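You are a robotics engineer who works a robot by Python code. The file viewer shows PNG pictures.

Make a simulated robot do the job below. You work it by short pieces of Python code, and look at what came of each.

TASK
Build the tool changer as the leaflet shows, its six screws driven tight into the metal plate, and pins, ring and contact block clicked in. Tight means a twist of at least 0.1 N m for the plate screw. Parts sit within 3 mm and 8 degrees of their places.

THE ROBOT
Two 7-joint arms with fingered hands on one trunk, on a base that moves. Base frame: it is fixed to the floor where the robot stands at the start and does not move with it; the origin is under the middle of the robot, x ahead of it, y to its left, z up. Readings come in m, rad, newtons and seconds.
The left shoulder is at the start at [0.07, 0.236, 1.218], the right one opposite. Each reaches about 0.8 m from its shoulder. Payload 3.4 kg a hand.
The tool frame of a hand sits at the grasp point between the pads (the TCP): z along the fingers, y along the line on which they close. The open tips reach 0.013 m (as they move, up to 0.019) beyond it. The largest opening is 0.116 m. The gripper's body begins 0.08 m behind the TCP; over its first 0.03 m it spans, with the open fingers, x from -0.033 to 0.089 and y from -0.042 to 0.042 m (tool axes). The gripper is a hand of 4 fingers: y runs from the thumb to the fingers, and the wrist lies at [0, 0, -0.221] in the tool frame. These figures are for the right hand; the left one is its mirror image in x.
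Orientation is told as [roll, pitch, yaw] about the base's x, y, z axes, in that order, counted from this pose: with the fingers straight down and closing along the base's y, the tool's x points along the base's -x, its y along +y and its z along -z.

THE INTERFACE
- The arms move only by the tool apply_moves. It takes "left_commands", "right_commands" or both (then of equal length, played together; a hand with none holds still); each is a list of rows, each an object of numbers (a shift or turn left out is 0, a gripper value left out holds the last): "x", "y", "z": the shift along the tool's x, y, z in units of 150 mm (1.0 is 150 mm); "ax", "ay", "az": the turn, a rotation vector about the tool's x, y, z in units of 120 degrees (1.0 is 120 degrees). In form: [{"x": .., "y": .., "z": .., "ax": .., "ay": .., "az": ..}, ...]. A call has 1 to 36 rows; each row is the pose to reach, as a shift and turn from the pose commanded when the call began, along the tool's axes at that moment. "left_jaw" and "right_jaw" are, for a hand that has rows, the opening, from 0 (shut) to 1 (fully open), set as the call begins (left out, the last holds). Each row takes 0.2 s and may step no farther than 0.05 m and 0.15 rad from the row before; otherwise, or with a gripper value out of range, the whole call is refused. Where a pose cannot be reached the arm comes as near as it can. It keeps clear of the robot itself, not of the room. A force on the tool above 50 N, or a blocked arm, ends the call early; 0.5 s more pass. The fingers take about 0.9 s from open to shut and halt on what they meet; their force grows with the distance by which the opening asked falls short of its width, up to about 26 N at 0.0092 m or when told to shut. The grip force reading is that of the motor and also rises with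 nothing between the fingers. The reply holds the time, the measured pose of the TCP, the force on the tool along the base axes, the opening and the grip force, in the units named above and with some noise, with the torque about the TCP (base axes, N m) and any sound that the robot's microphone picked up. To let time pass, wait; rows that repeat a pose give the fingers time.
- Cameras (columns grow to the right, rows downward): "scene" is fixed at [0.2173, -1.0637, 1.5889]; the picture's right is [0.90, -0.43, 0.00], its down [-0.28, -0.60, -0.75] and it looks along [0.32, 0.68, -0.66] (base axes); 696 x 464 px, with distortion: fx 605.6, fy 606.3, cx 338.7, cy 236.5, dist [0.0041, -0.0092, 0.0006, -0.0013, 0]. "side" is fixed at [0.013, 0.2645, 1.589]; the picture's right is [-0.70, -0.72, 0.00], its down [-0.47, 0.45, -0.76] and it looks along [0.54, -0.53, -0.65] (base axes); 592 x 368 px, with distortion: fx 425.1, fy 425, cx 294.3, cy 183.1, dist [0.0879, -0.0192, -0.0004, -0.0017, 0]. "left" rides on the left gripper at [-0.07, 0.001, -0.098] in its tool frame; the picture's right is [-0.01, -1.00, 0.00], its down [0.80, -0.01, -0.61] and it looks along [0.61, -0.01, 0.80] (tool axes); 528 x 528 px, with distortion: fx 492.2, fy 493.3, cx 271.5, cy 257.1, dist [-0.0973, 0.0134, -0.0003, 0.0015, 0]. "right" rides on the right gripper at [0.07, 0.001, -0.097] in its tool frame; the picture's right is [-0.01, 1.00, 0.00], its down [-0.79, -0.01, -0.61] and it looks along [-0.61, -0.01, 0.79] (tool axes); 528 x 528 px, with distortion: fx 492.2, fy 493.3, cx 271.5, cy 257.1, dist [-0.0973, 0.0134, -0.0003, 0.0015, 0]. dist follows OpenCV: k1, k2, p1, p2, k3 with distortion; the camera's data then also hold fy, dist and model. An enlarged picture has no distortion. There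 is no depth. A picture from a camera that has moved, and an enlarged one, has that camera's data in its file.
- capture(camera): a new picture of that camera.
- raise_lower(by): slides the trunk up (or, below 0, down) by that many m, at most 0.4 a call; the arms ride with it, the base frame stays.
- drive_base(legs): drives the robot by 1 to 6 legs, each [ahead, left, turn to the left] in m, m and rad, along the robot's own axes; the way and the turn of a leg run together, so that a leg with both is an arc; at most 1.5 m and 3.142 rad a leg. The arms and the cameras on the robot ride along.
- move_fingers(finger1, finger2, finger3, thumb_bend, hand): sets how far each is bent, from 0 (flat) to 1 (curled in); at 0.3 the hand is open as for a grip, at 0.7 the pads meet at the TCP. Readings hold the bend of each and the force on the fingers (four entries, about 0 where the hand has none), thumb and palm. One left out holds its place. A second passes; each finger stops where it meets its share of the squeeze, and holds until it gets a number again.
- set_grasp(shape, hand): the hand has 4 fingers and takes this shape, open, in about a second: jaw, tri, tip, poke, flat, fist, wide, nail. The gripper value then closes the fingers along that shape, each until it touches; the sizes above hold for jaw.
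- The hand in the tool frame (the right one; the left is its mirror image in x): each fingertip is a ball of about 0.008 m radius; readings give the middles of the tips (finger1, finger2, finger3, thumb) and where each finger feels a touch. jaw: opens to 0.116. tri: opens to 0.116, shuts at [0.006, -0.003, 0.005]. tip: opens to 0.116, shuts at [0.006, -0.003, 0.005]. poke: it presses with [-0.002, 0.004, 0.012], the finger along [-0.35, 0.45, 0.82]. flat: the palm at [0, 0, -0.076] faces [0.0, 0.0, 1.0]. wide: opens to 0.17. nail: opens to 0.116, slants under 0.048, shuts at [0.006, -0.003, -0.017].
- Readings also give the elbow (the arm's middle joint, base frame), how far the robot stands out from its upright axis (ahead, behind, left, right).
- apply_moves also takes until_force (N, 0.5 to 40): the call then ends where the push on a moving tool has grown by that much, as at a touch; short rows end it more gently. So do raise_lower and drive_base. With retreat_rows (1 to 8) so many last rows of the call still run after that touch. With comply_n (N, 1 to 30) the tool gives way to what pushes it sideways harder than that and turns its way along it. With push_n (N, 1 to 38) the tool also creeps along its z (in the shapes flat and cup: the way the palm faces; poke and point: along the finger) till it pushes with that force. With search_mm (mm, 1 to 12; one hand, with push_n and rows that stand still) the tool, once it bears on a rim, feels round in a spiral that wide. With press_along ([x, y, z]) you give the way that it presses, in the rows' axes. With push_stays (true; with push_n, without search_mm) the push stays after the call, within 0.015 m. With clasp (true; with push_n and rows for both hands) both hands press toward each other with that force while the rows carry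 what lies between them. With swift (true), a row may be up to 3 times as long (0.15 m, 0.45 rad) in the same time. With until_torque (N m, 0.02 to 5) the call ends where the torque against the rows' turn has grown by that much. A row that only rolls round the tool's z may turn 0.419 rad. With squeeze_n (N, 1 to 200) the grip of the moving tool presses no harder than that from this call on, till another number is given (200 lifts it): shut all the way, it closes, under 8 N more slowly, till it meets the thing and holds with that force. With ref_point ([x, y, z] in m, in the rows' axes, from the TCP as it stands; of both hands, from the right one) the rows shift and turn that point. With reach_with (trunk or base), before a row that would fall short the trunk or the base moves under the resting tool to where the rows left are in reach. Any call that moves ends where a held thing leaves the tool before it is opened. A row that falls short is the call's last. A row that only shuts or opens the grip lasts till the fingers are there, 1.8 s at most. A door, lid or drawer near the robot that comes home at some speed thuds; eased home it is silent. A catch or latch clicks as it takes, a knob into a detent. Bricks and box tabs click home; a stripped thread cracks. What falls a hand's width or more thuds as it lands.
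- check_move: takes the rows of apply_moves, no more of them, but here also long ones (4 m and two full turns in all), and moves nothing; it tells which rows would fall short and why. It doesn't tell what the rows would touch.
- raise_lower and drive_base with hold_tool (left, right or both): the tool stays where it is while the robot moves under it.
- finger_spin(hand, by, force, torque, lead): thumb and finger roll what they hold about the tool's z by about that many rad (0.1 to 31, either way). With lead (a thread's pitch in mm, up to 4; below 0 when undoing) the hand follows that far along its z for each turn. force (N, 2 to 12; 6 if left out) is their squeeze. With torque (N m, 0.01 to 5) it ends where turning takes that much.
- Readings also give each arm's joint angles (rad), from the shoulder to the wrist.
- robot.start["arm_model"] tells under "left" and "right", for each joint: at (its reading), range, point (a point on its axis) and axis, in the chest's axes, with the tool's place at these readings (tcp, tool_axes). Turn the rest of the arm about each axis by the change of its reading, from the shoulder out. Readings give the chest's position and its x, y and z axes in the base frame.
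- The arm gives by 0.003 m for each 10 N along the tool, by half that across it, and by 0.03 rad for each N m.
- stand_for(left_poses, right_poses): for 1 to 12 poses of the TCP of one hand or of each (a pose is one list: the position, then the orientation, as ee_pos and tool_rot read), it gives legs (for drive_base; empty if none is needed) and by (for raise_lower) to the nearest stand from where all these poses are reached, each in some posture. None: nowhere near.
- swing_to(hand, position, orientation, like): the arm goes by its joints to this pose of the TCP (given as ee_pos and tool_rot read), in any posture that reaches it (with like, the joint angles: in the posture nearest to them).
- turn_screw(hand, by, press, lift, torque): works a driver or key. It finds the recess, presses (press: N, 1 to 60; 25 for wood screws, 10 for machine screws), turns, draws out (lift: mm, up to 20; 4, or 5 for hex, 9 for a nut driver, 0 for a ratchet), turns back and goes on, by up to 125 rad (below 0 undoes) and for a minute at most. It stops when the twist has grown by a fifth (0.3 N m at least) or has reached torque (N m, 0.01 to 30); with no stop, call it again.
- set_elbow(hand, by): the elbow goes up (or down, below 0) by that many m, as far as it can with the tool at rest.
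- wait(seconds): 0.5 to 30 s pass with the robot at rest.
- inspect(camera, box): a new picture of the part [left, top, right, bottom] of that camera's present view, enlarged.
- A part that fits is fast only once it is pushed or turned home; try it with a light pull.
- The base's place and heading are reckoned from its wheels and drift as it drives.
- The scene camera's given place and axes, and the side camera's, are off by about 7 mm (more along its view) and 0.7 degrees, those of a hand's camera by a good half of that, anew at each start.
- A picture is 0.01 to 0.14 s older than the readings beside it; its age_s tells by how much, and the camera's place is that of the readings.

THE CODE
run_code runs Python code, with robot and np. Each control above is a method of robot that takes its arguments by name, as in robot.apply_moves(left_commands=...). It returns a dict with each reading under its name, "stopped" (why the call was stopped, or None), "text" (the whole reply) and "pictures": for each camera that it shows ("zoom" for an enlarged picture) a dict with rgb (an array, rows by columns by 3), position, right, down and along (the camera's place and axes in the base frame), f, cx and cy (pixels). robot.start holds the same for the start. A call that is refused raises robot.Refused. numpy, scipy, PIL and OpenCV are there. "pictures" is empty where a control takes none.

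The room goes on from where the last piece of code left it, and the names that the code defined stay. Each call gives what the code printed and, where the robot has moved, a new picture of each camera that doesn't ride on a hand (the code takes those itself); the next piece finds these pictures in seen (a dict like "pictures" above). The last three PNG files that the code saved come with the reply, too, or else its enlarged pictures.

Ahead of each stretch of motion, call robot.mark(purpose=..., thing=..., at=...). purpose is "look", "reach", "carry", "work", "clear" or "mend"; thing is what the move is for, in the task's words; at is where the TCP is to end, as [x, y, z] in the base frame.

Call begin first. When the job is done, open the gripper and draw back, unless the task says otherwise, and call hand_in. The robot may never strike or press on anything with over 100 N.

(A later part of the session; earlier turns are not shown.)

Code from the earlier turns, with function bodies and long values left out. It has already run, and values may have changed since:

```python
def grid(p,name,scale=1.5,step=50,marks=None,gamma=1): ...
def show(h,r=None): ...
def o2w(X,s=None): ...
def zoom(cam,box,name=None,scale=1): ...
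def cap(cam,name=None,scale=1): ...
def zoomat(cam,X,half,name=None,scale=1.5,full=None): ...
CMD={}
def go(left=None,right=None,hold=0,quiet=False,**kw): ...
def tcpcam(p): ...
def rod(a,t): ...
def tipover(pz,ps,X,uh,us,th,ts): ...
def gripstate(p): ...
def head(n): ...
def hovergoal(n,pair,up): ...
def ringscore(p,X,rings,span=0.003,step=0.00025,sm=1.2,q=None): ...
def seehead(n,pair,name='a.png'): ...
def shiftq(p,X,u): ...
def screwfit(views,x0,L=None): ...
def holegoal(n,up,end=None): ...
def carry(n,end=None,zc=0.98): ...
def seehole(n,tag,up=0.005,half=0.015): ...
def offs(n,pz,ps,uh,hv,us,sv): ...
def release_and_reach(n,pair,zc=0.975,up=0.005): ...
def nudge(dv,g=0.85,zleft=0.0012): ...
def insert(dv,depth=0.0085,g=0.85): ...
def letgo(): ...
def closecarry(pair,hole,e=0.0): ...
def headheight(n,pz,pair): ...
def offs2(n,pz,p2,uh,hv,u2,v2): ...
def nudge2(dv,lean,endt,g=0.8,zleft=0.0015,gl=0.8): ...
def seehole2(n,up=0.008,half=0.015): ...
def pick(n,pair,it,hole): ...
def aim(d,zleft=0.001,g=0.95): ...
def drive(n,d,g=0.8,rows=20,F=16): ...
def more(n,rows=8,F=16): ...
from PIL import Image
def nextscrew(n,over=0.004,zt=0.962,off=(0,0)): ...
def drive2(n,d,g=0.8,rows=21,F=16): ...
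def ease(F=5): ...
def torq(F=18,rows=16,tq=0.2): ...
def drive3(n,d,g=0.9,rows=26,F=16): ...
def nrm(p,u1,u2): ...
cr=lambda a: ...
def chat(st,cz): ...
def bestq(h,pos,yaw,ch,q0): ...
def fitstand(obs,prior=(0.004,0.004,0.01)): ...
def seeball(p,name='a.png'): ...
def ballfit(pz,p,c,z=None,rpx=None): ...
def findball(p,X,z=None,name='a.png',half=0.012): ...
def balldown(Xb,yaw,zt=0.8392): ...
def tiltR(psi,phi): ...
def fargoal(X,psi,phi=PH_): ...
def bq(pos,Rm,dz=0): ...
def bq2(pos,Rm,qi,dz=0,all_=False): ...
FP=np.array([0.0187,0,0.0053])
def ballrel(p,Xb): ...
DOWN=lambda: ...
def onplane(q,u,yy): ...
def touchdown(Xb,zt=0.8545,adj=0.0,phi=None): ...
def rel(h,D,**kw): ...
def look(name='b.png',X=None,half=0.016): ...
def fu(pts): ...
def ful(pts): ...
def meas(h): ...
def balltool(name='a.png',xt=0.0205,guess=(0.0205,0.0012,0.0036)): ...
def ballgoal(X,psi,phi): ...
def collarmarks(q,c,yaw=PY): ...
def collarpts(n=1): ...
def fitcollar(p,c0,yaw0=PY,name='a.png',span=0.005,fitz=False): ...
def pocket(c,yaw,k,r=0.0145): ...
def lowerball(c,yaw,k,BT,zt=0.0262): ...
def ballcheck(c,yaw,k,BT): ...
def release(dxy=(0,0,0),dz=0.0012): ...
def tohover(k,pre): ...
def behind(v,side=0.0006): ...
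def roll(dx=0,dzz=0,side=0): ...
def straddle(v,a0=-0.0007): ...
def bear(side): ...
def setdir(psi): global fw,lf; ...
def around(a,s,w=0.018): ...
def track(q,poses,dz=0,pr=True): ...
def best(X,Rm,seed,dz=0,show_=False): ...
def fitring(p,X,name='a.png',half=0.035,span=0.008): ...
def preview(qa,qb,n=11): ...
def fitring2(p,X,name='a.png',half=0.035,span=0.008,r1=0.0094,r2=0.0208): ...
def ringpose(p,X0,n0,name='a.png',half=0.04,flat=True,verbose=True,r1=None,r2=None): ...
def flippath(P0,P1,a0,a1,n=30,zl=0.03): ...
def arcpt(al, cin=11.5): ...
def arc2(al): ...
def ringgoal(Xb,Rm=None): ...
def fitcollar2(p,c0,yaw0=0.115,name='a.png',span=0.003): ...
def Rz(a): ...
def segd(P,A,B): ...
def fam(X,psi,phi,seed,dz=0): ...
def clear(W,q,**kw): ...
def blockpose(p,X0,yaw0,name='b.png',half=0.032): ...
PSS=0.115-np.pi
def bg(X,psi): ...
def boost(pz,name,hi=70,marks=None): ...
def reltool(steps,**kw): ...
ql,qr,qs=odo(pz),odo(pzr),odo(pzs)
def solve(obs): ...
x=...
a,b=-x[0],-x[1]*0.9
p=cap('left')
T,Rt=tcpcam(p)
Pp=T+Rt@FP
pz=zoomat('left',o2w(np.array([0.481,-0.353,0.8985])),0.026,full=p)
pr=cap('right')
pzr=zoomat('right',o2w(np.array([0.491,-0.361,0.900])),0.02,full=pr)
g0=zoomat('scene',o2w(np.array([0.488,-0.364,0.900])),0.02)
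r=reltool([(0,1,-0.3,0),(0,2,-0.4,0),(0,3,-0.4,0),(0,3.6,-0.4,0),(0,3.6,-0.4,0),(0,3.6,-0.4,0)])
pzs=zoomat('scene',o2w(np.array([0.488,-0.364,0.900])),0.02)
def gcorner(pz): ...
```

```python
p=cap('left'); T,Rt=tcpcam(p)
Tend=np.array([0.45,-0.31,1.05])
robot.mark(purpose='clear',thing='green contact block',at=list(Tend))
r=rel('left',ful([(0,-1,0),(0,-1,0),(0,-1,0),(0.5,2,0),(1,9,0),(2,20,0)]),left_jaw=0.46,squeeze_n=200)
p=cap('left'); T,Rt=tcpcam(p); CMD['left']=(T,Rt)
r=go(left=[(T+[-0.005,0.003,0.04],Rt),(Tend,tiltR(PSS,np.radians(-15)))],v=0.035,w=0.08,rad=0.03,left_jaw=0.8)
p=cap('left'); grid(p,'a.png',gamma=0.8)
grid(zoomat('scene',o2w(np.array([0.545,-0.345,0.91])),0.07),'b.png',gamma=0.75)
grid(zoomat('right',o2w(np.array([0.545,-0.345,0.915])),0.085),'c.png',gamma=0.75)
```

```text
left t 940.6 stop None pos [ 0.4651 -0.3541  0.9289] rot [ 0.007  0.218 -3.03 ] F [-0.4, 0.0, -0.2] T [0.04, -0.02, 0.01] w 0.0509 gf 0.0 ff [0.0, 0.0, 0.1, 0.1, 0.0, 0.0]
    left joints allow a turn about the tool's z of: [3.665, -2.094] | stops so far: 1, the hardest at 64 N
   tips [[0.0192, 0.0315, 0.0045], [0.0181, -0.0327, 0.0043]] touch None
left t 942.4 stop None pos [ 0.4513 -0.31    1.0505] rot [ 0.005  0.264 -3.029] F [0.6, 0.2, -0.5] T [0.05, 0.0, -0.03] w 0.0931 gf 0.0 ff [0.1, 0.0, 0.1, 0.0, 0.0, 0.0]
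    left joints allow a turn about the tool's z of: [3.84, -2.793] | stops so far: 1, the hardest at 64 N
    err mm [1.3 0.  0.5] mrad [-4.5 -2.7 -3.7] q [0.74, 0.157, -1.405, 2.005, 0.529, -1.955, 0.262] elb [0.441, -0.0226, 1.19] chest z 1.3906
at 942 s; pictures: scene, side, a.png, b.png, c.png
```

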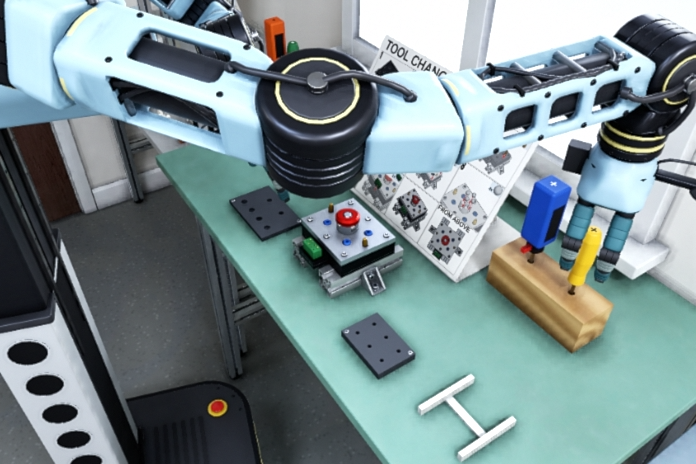

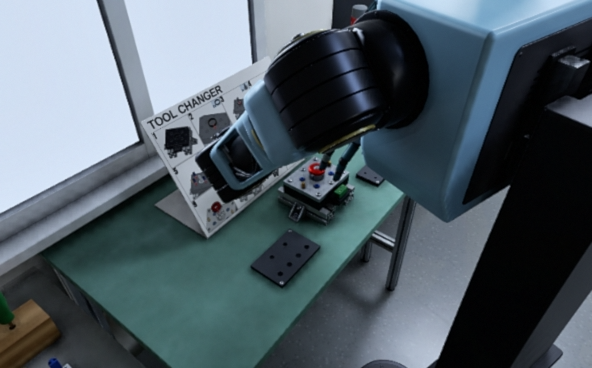

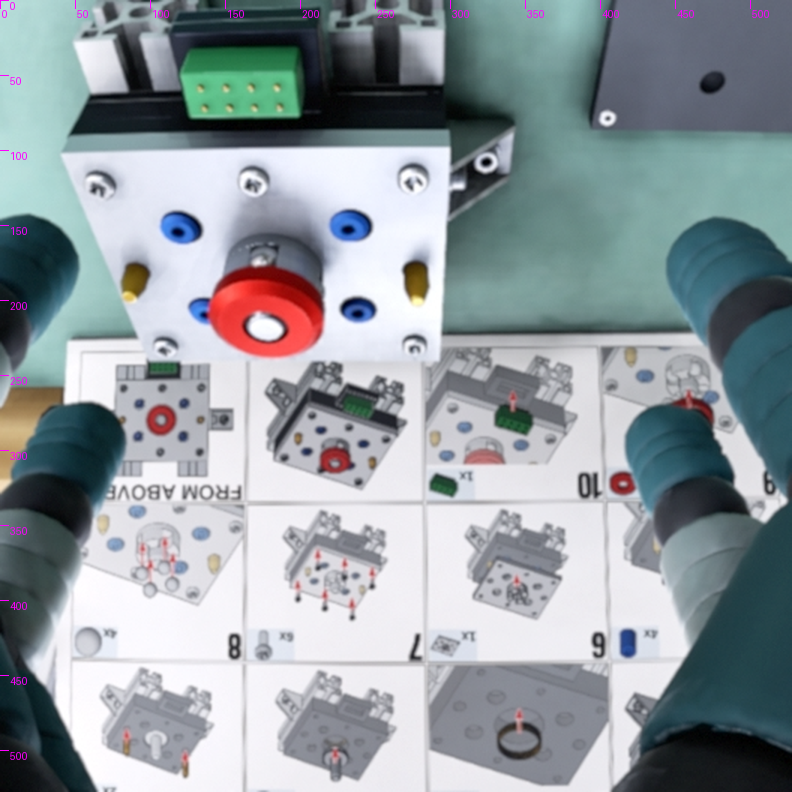

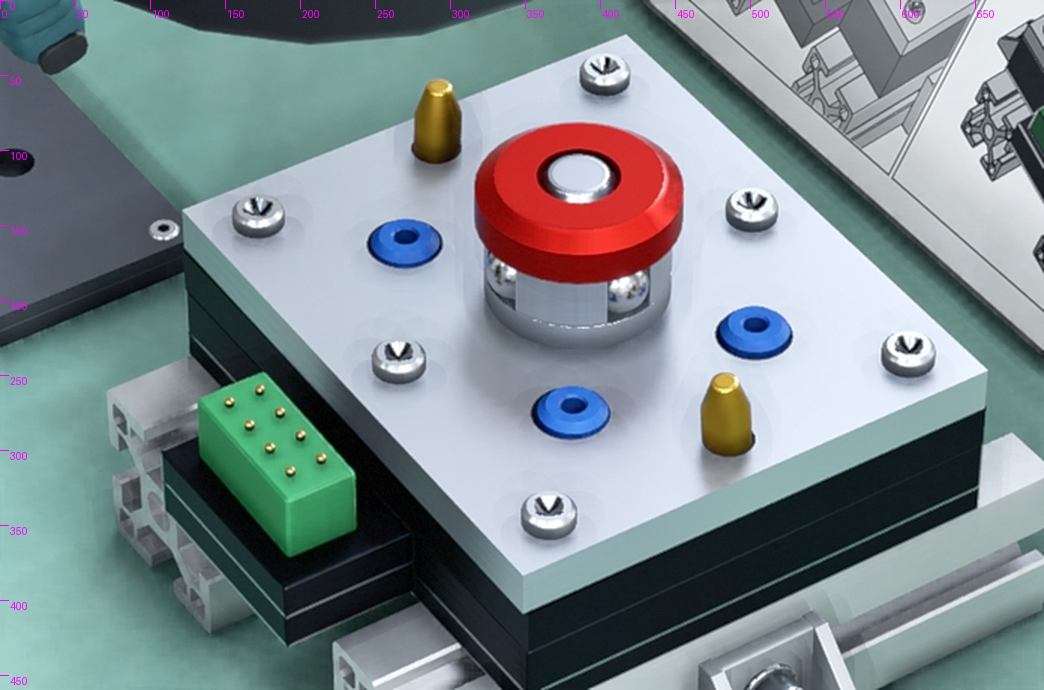

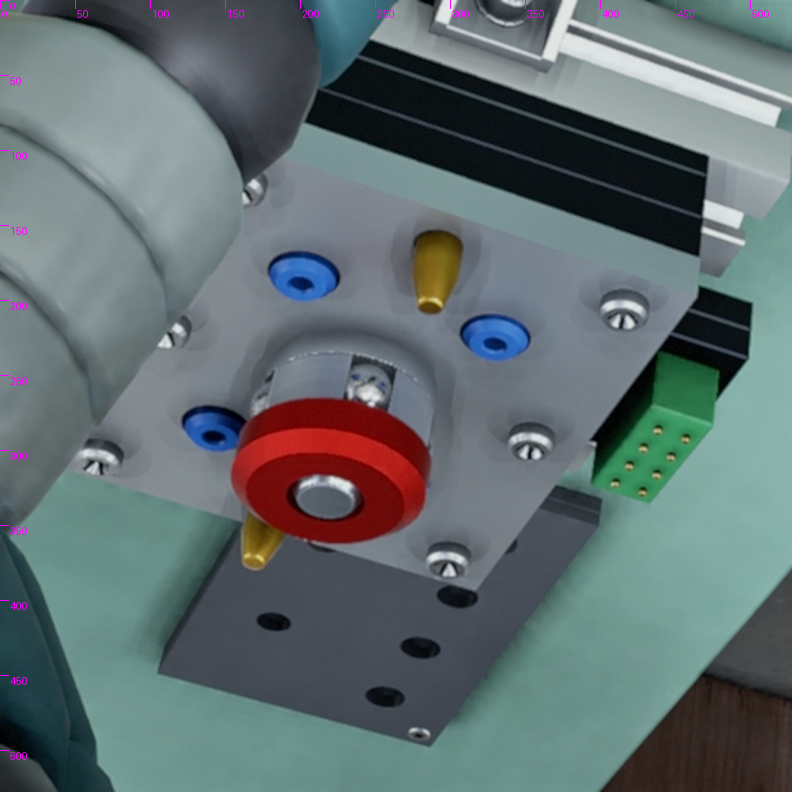

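```python
a=robot.start['pictures']['scene']['rgb']; b=cap('scene')['rgb']
Image.fromarray(np.concatenate([a[130:],b[130:]],0)).resize((1044,1002),Image.LANCZOS).save('a.png')
a=robot.start['pictures']['side']['rgb']; b=cap('side')['rgb']
Image.fromarray(np.concatenate([a,b],0)).resize((888,1104),Image.LANCZOS).save('b.png')
pl=zoom('left',[165,230,290,340],None); d=dict(pl); d['rgb']=pl['rgb'][::-1,::-1].copy(); grid(d,'c.png',step=0)
show('left'); show('right')
```

```text
left t 942.4 stop None pos [ 0.4513 -0.31    1.0505] rot [ 0.005  0.264 -3.029] F [0.6, 0.2, -0.5] T [0.05, 0.0, -0.03] w 0.0931 gf 0.0 ff [0.1, 0.0, 0.1, 0.0, 0.0, 0.0]
    left joints allow a turn about the tool's z of: [3.84, -2.793] | stops so far: 1, the hardest at 64 N
right t 942.4 stop None pos [ 0.6724 -0.7268  1.1414] rot [-0.029  0.007  2.174] F [-0.4, -0.2, -0.7] T [-0.02, 0.0, 0.02] w 0.048 gf 0.0 ff [0.0, 0.0, 0.0, 0.0, 0.0, 0.0]
    left joints allow a turn about the tool's z of: [3.84, -2.793] | stops so far: 1, the hardest at 64 N
at 942 s; pictures: a.png, b.png, c.png
```

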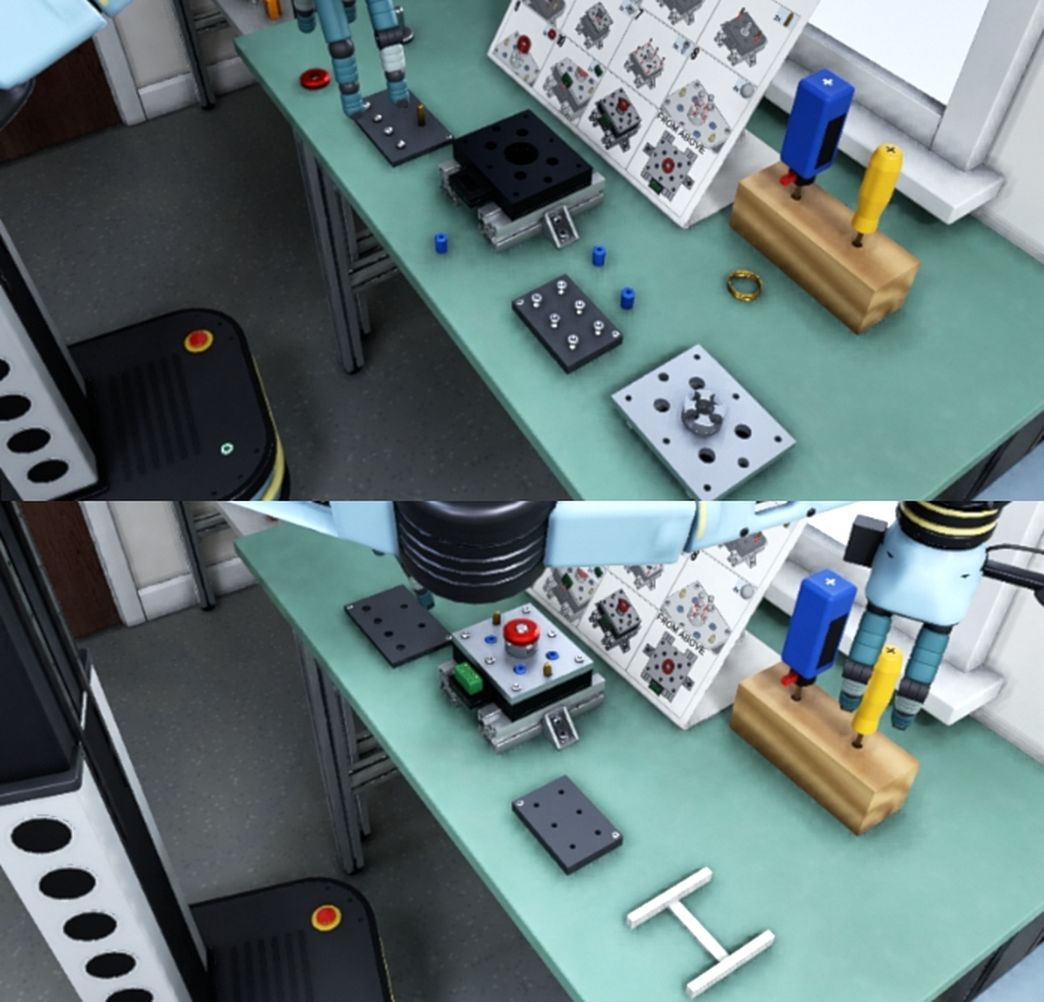

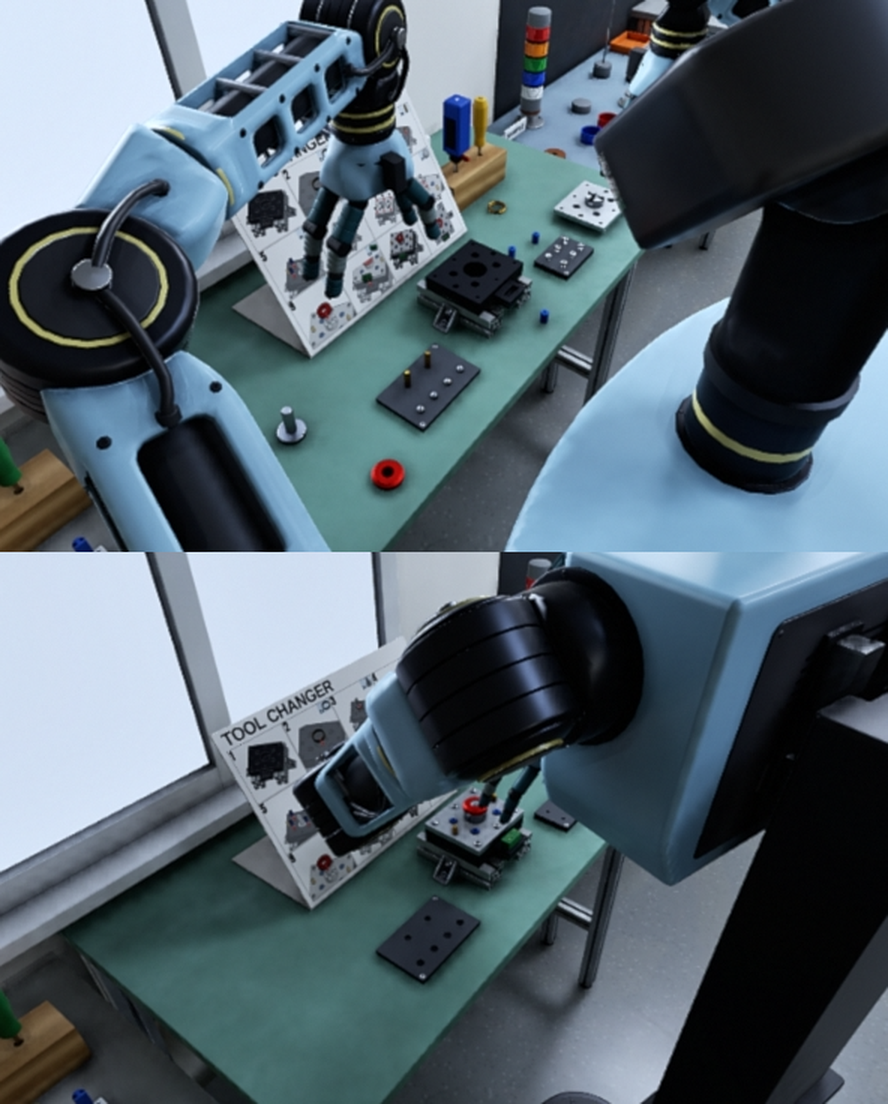

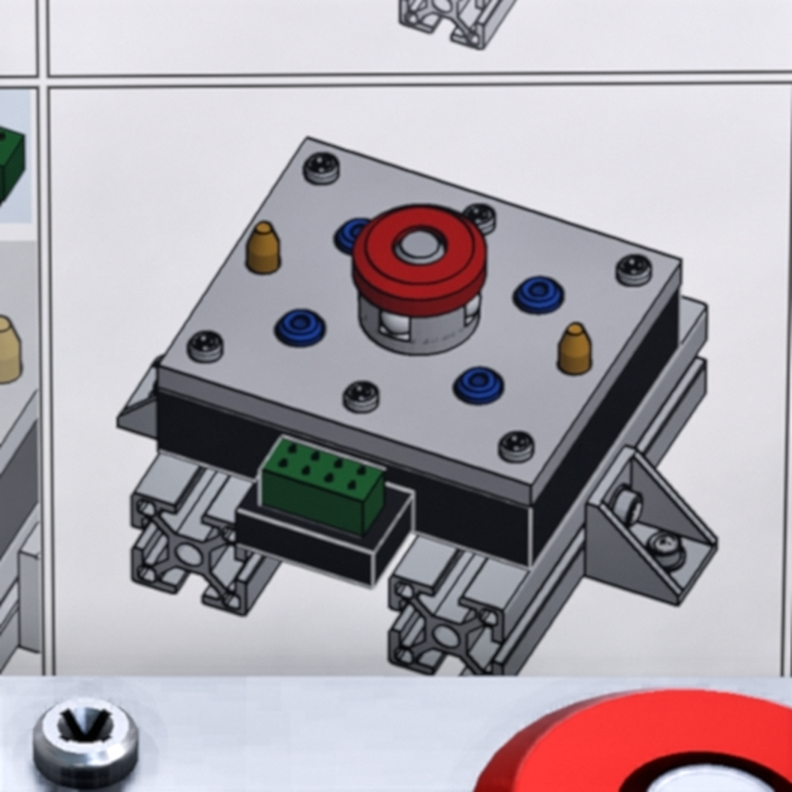

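Request:
hand_in()

```text
Handed in.
```

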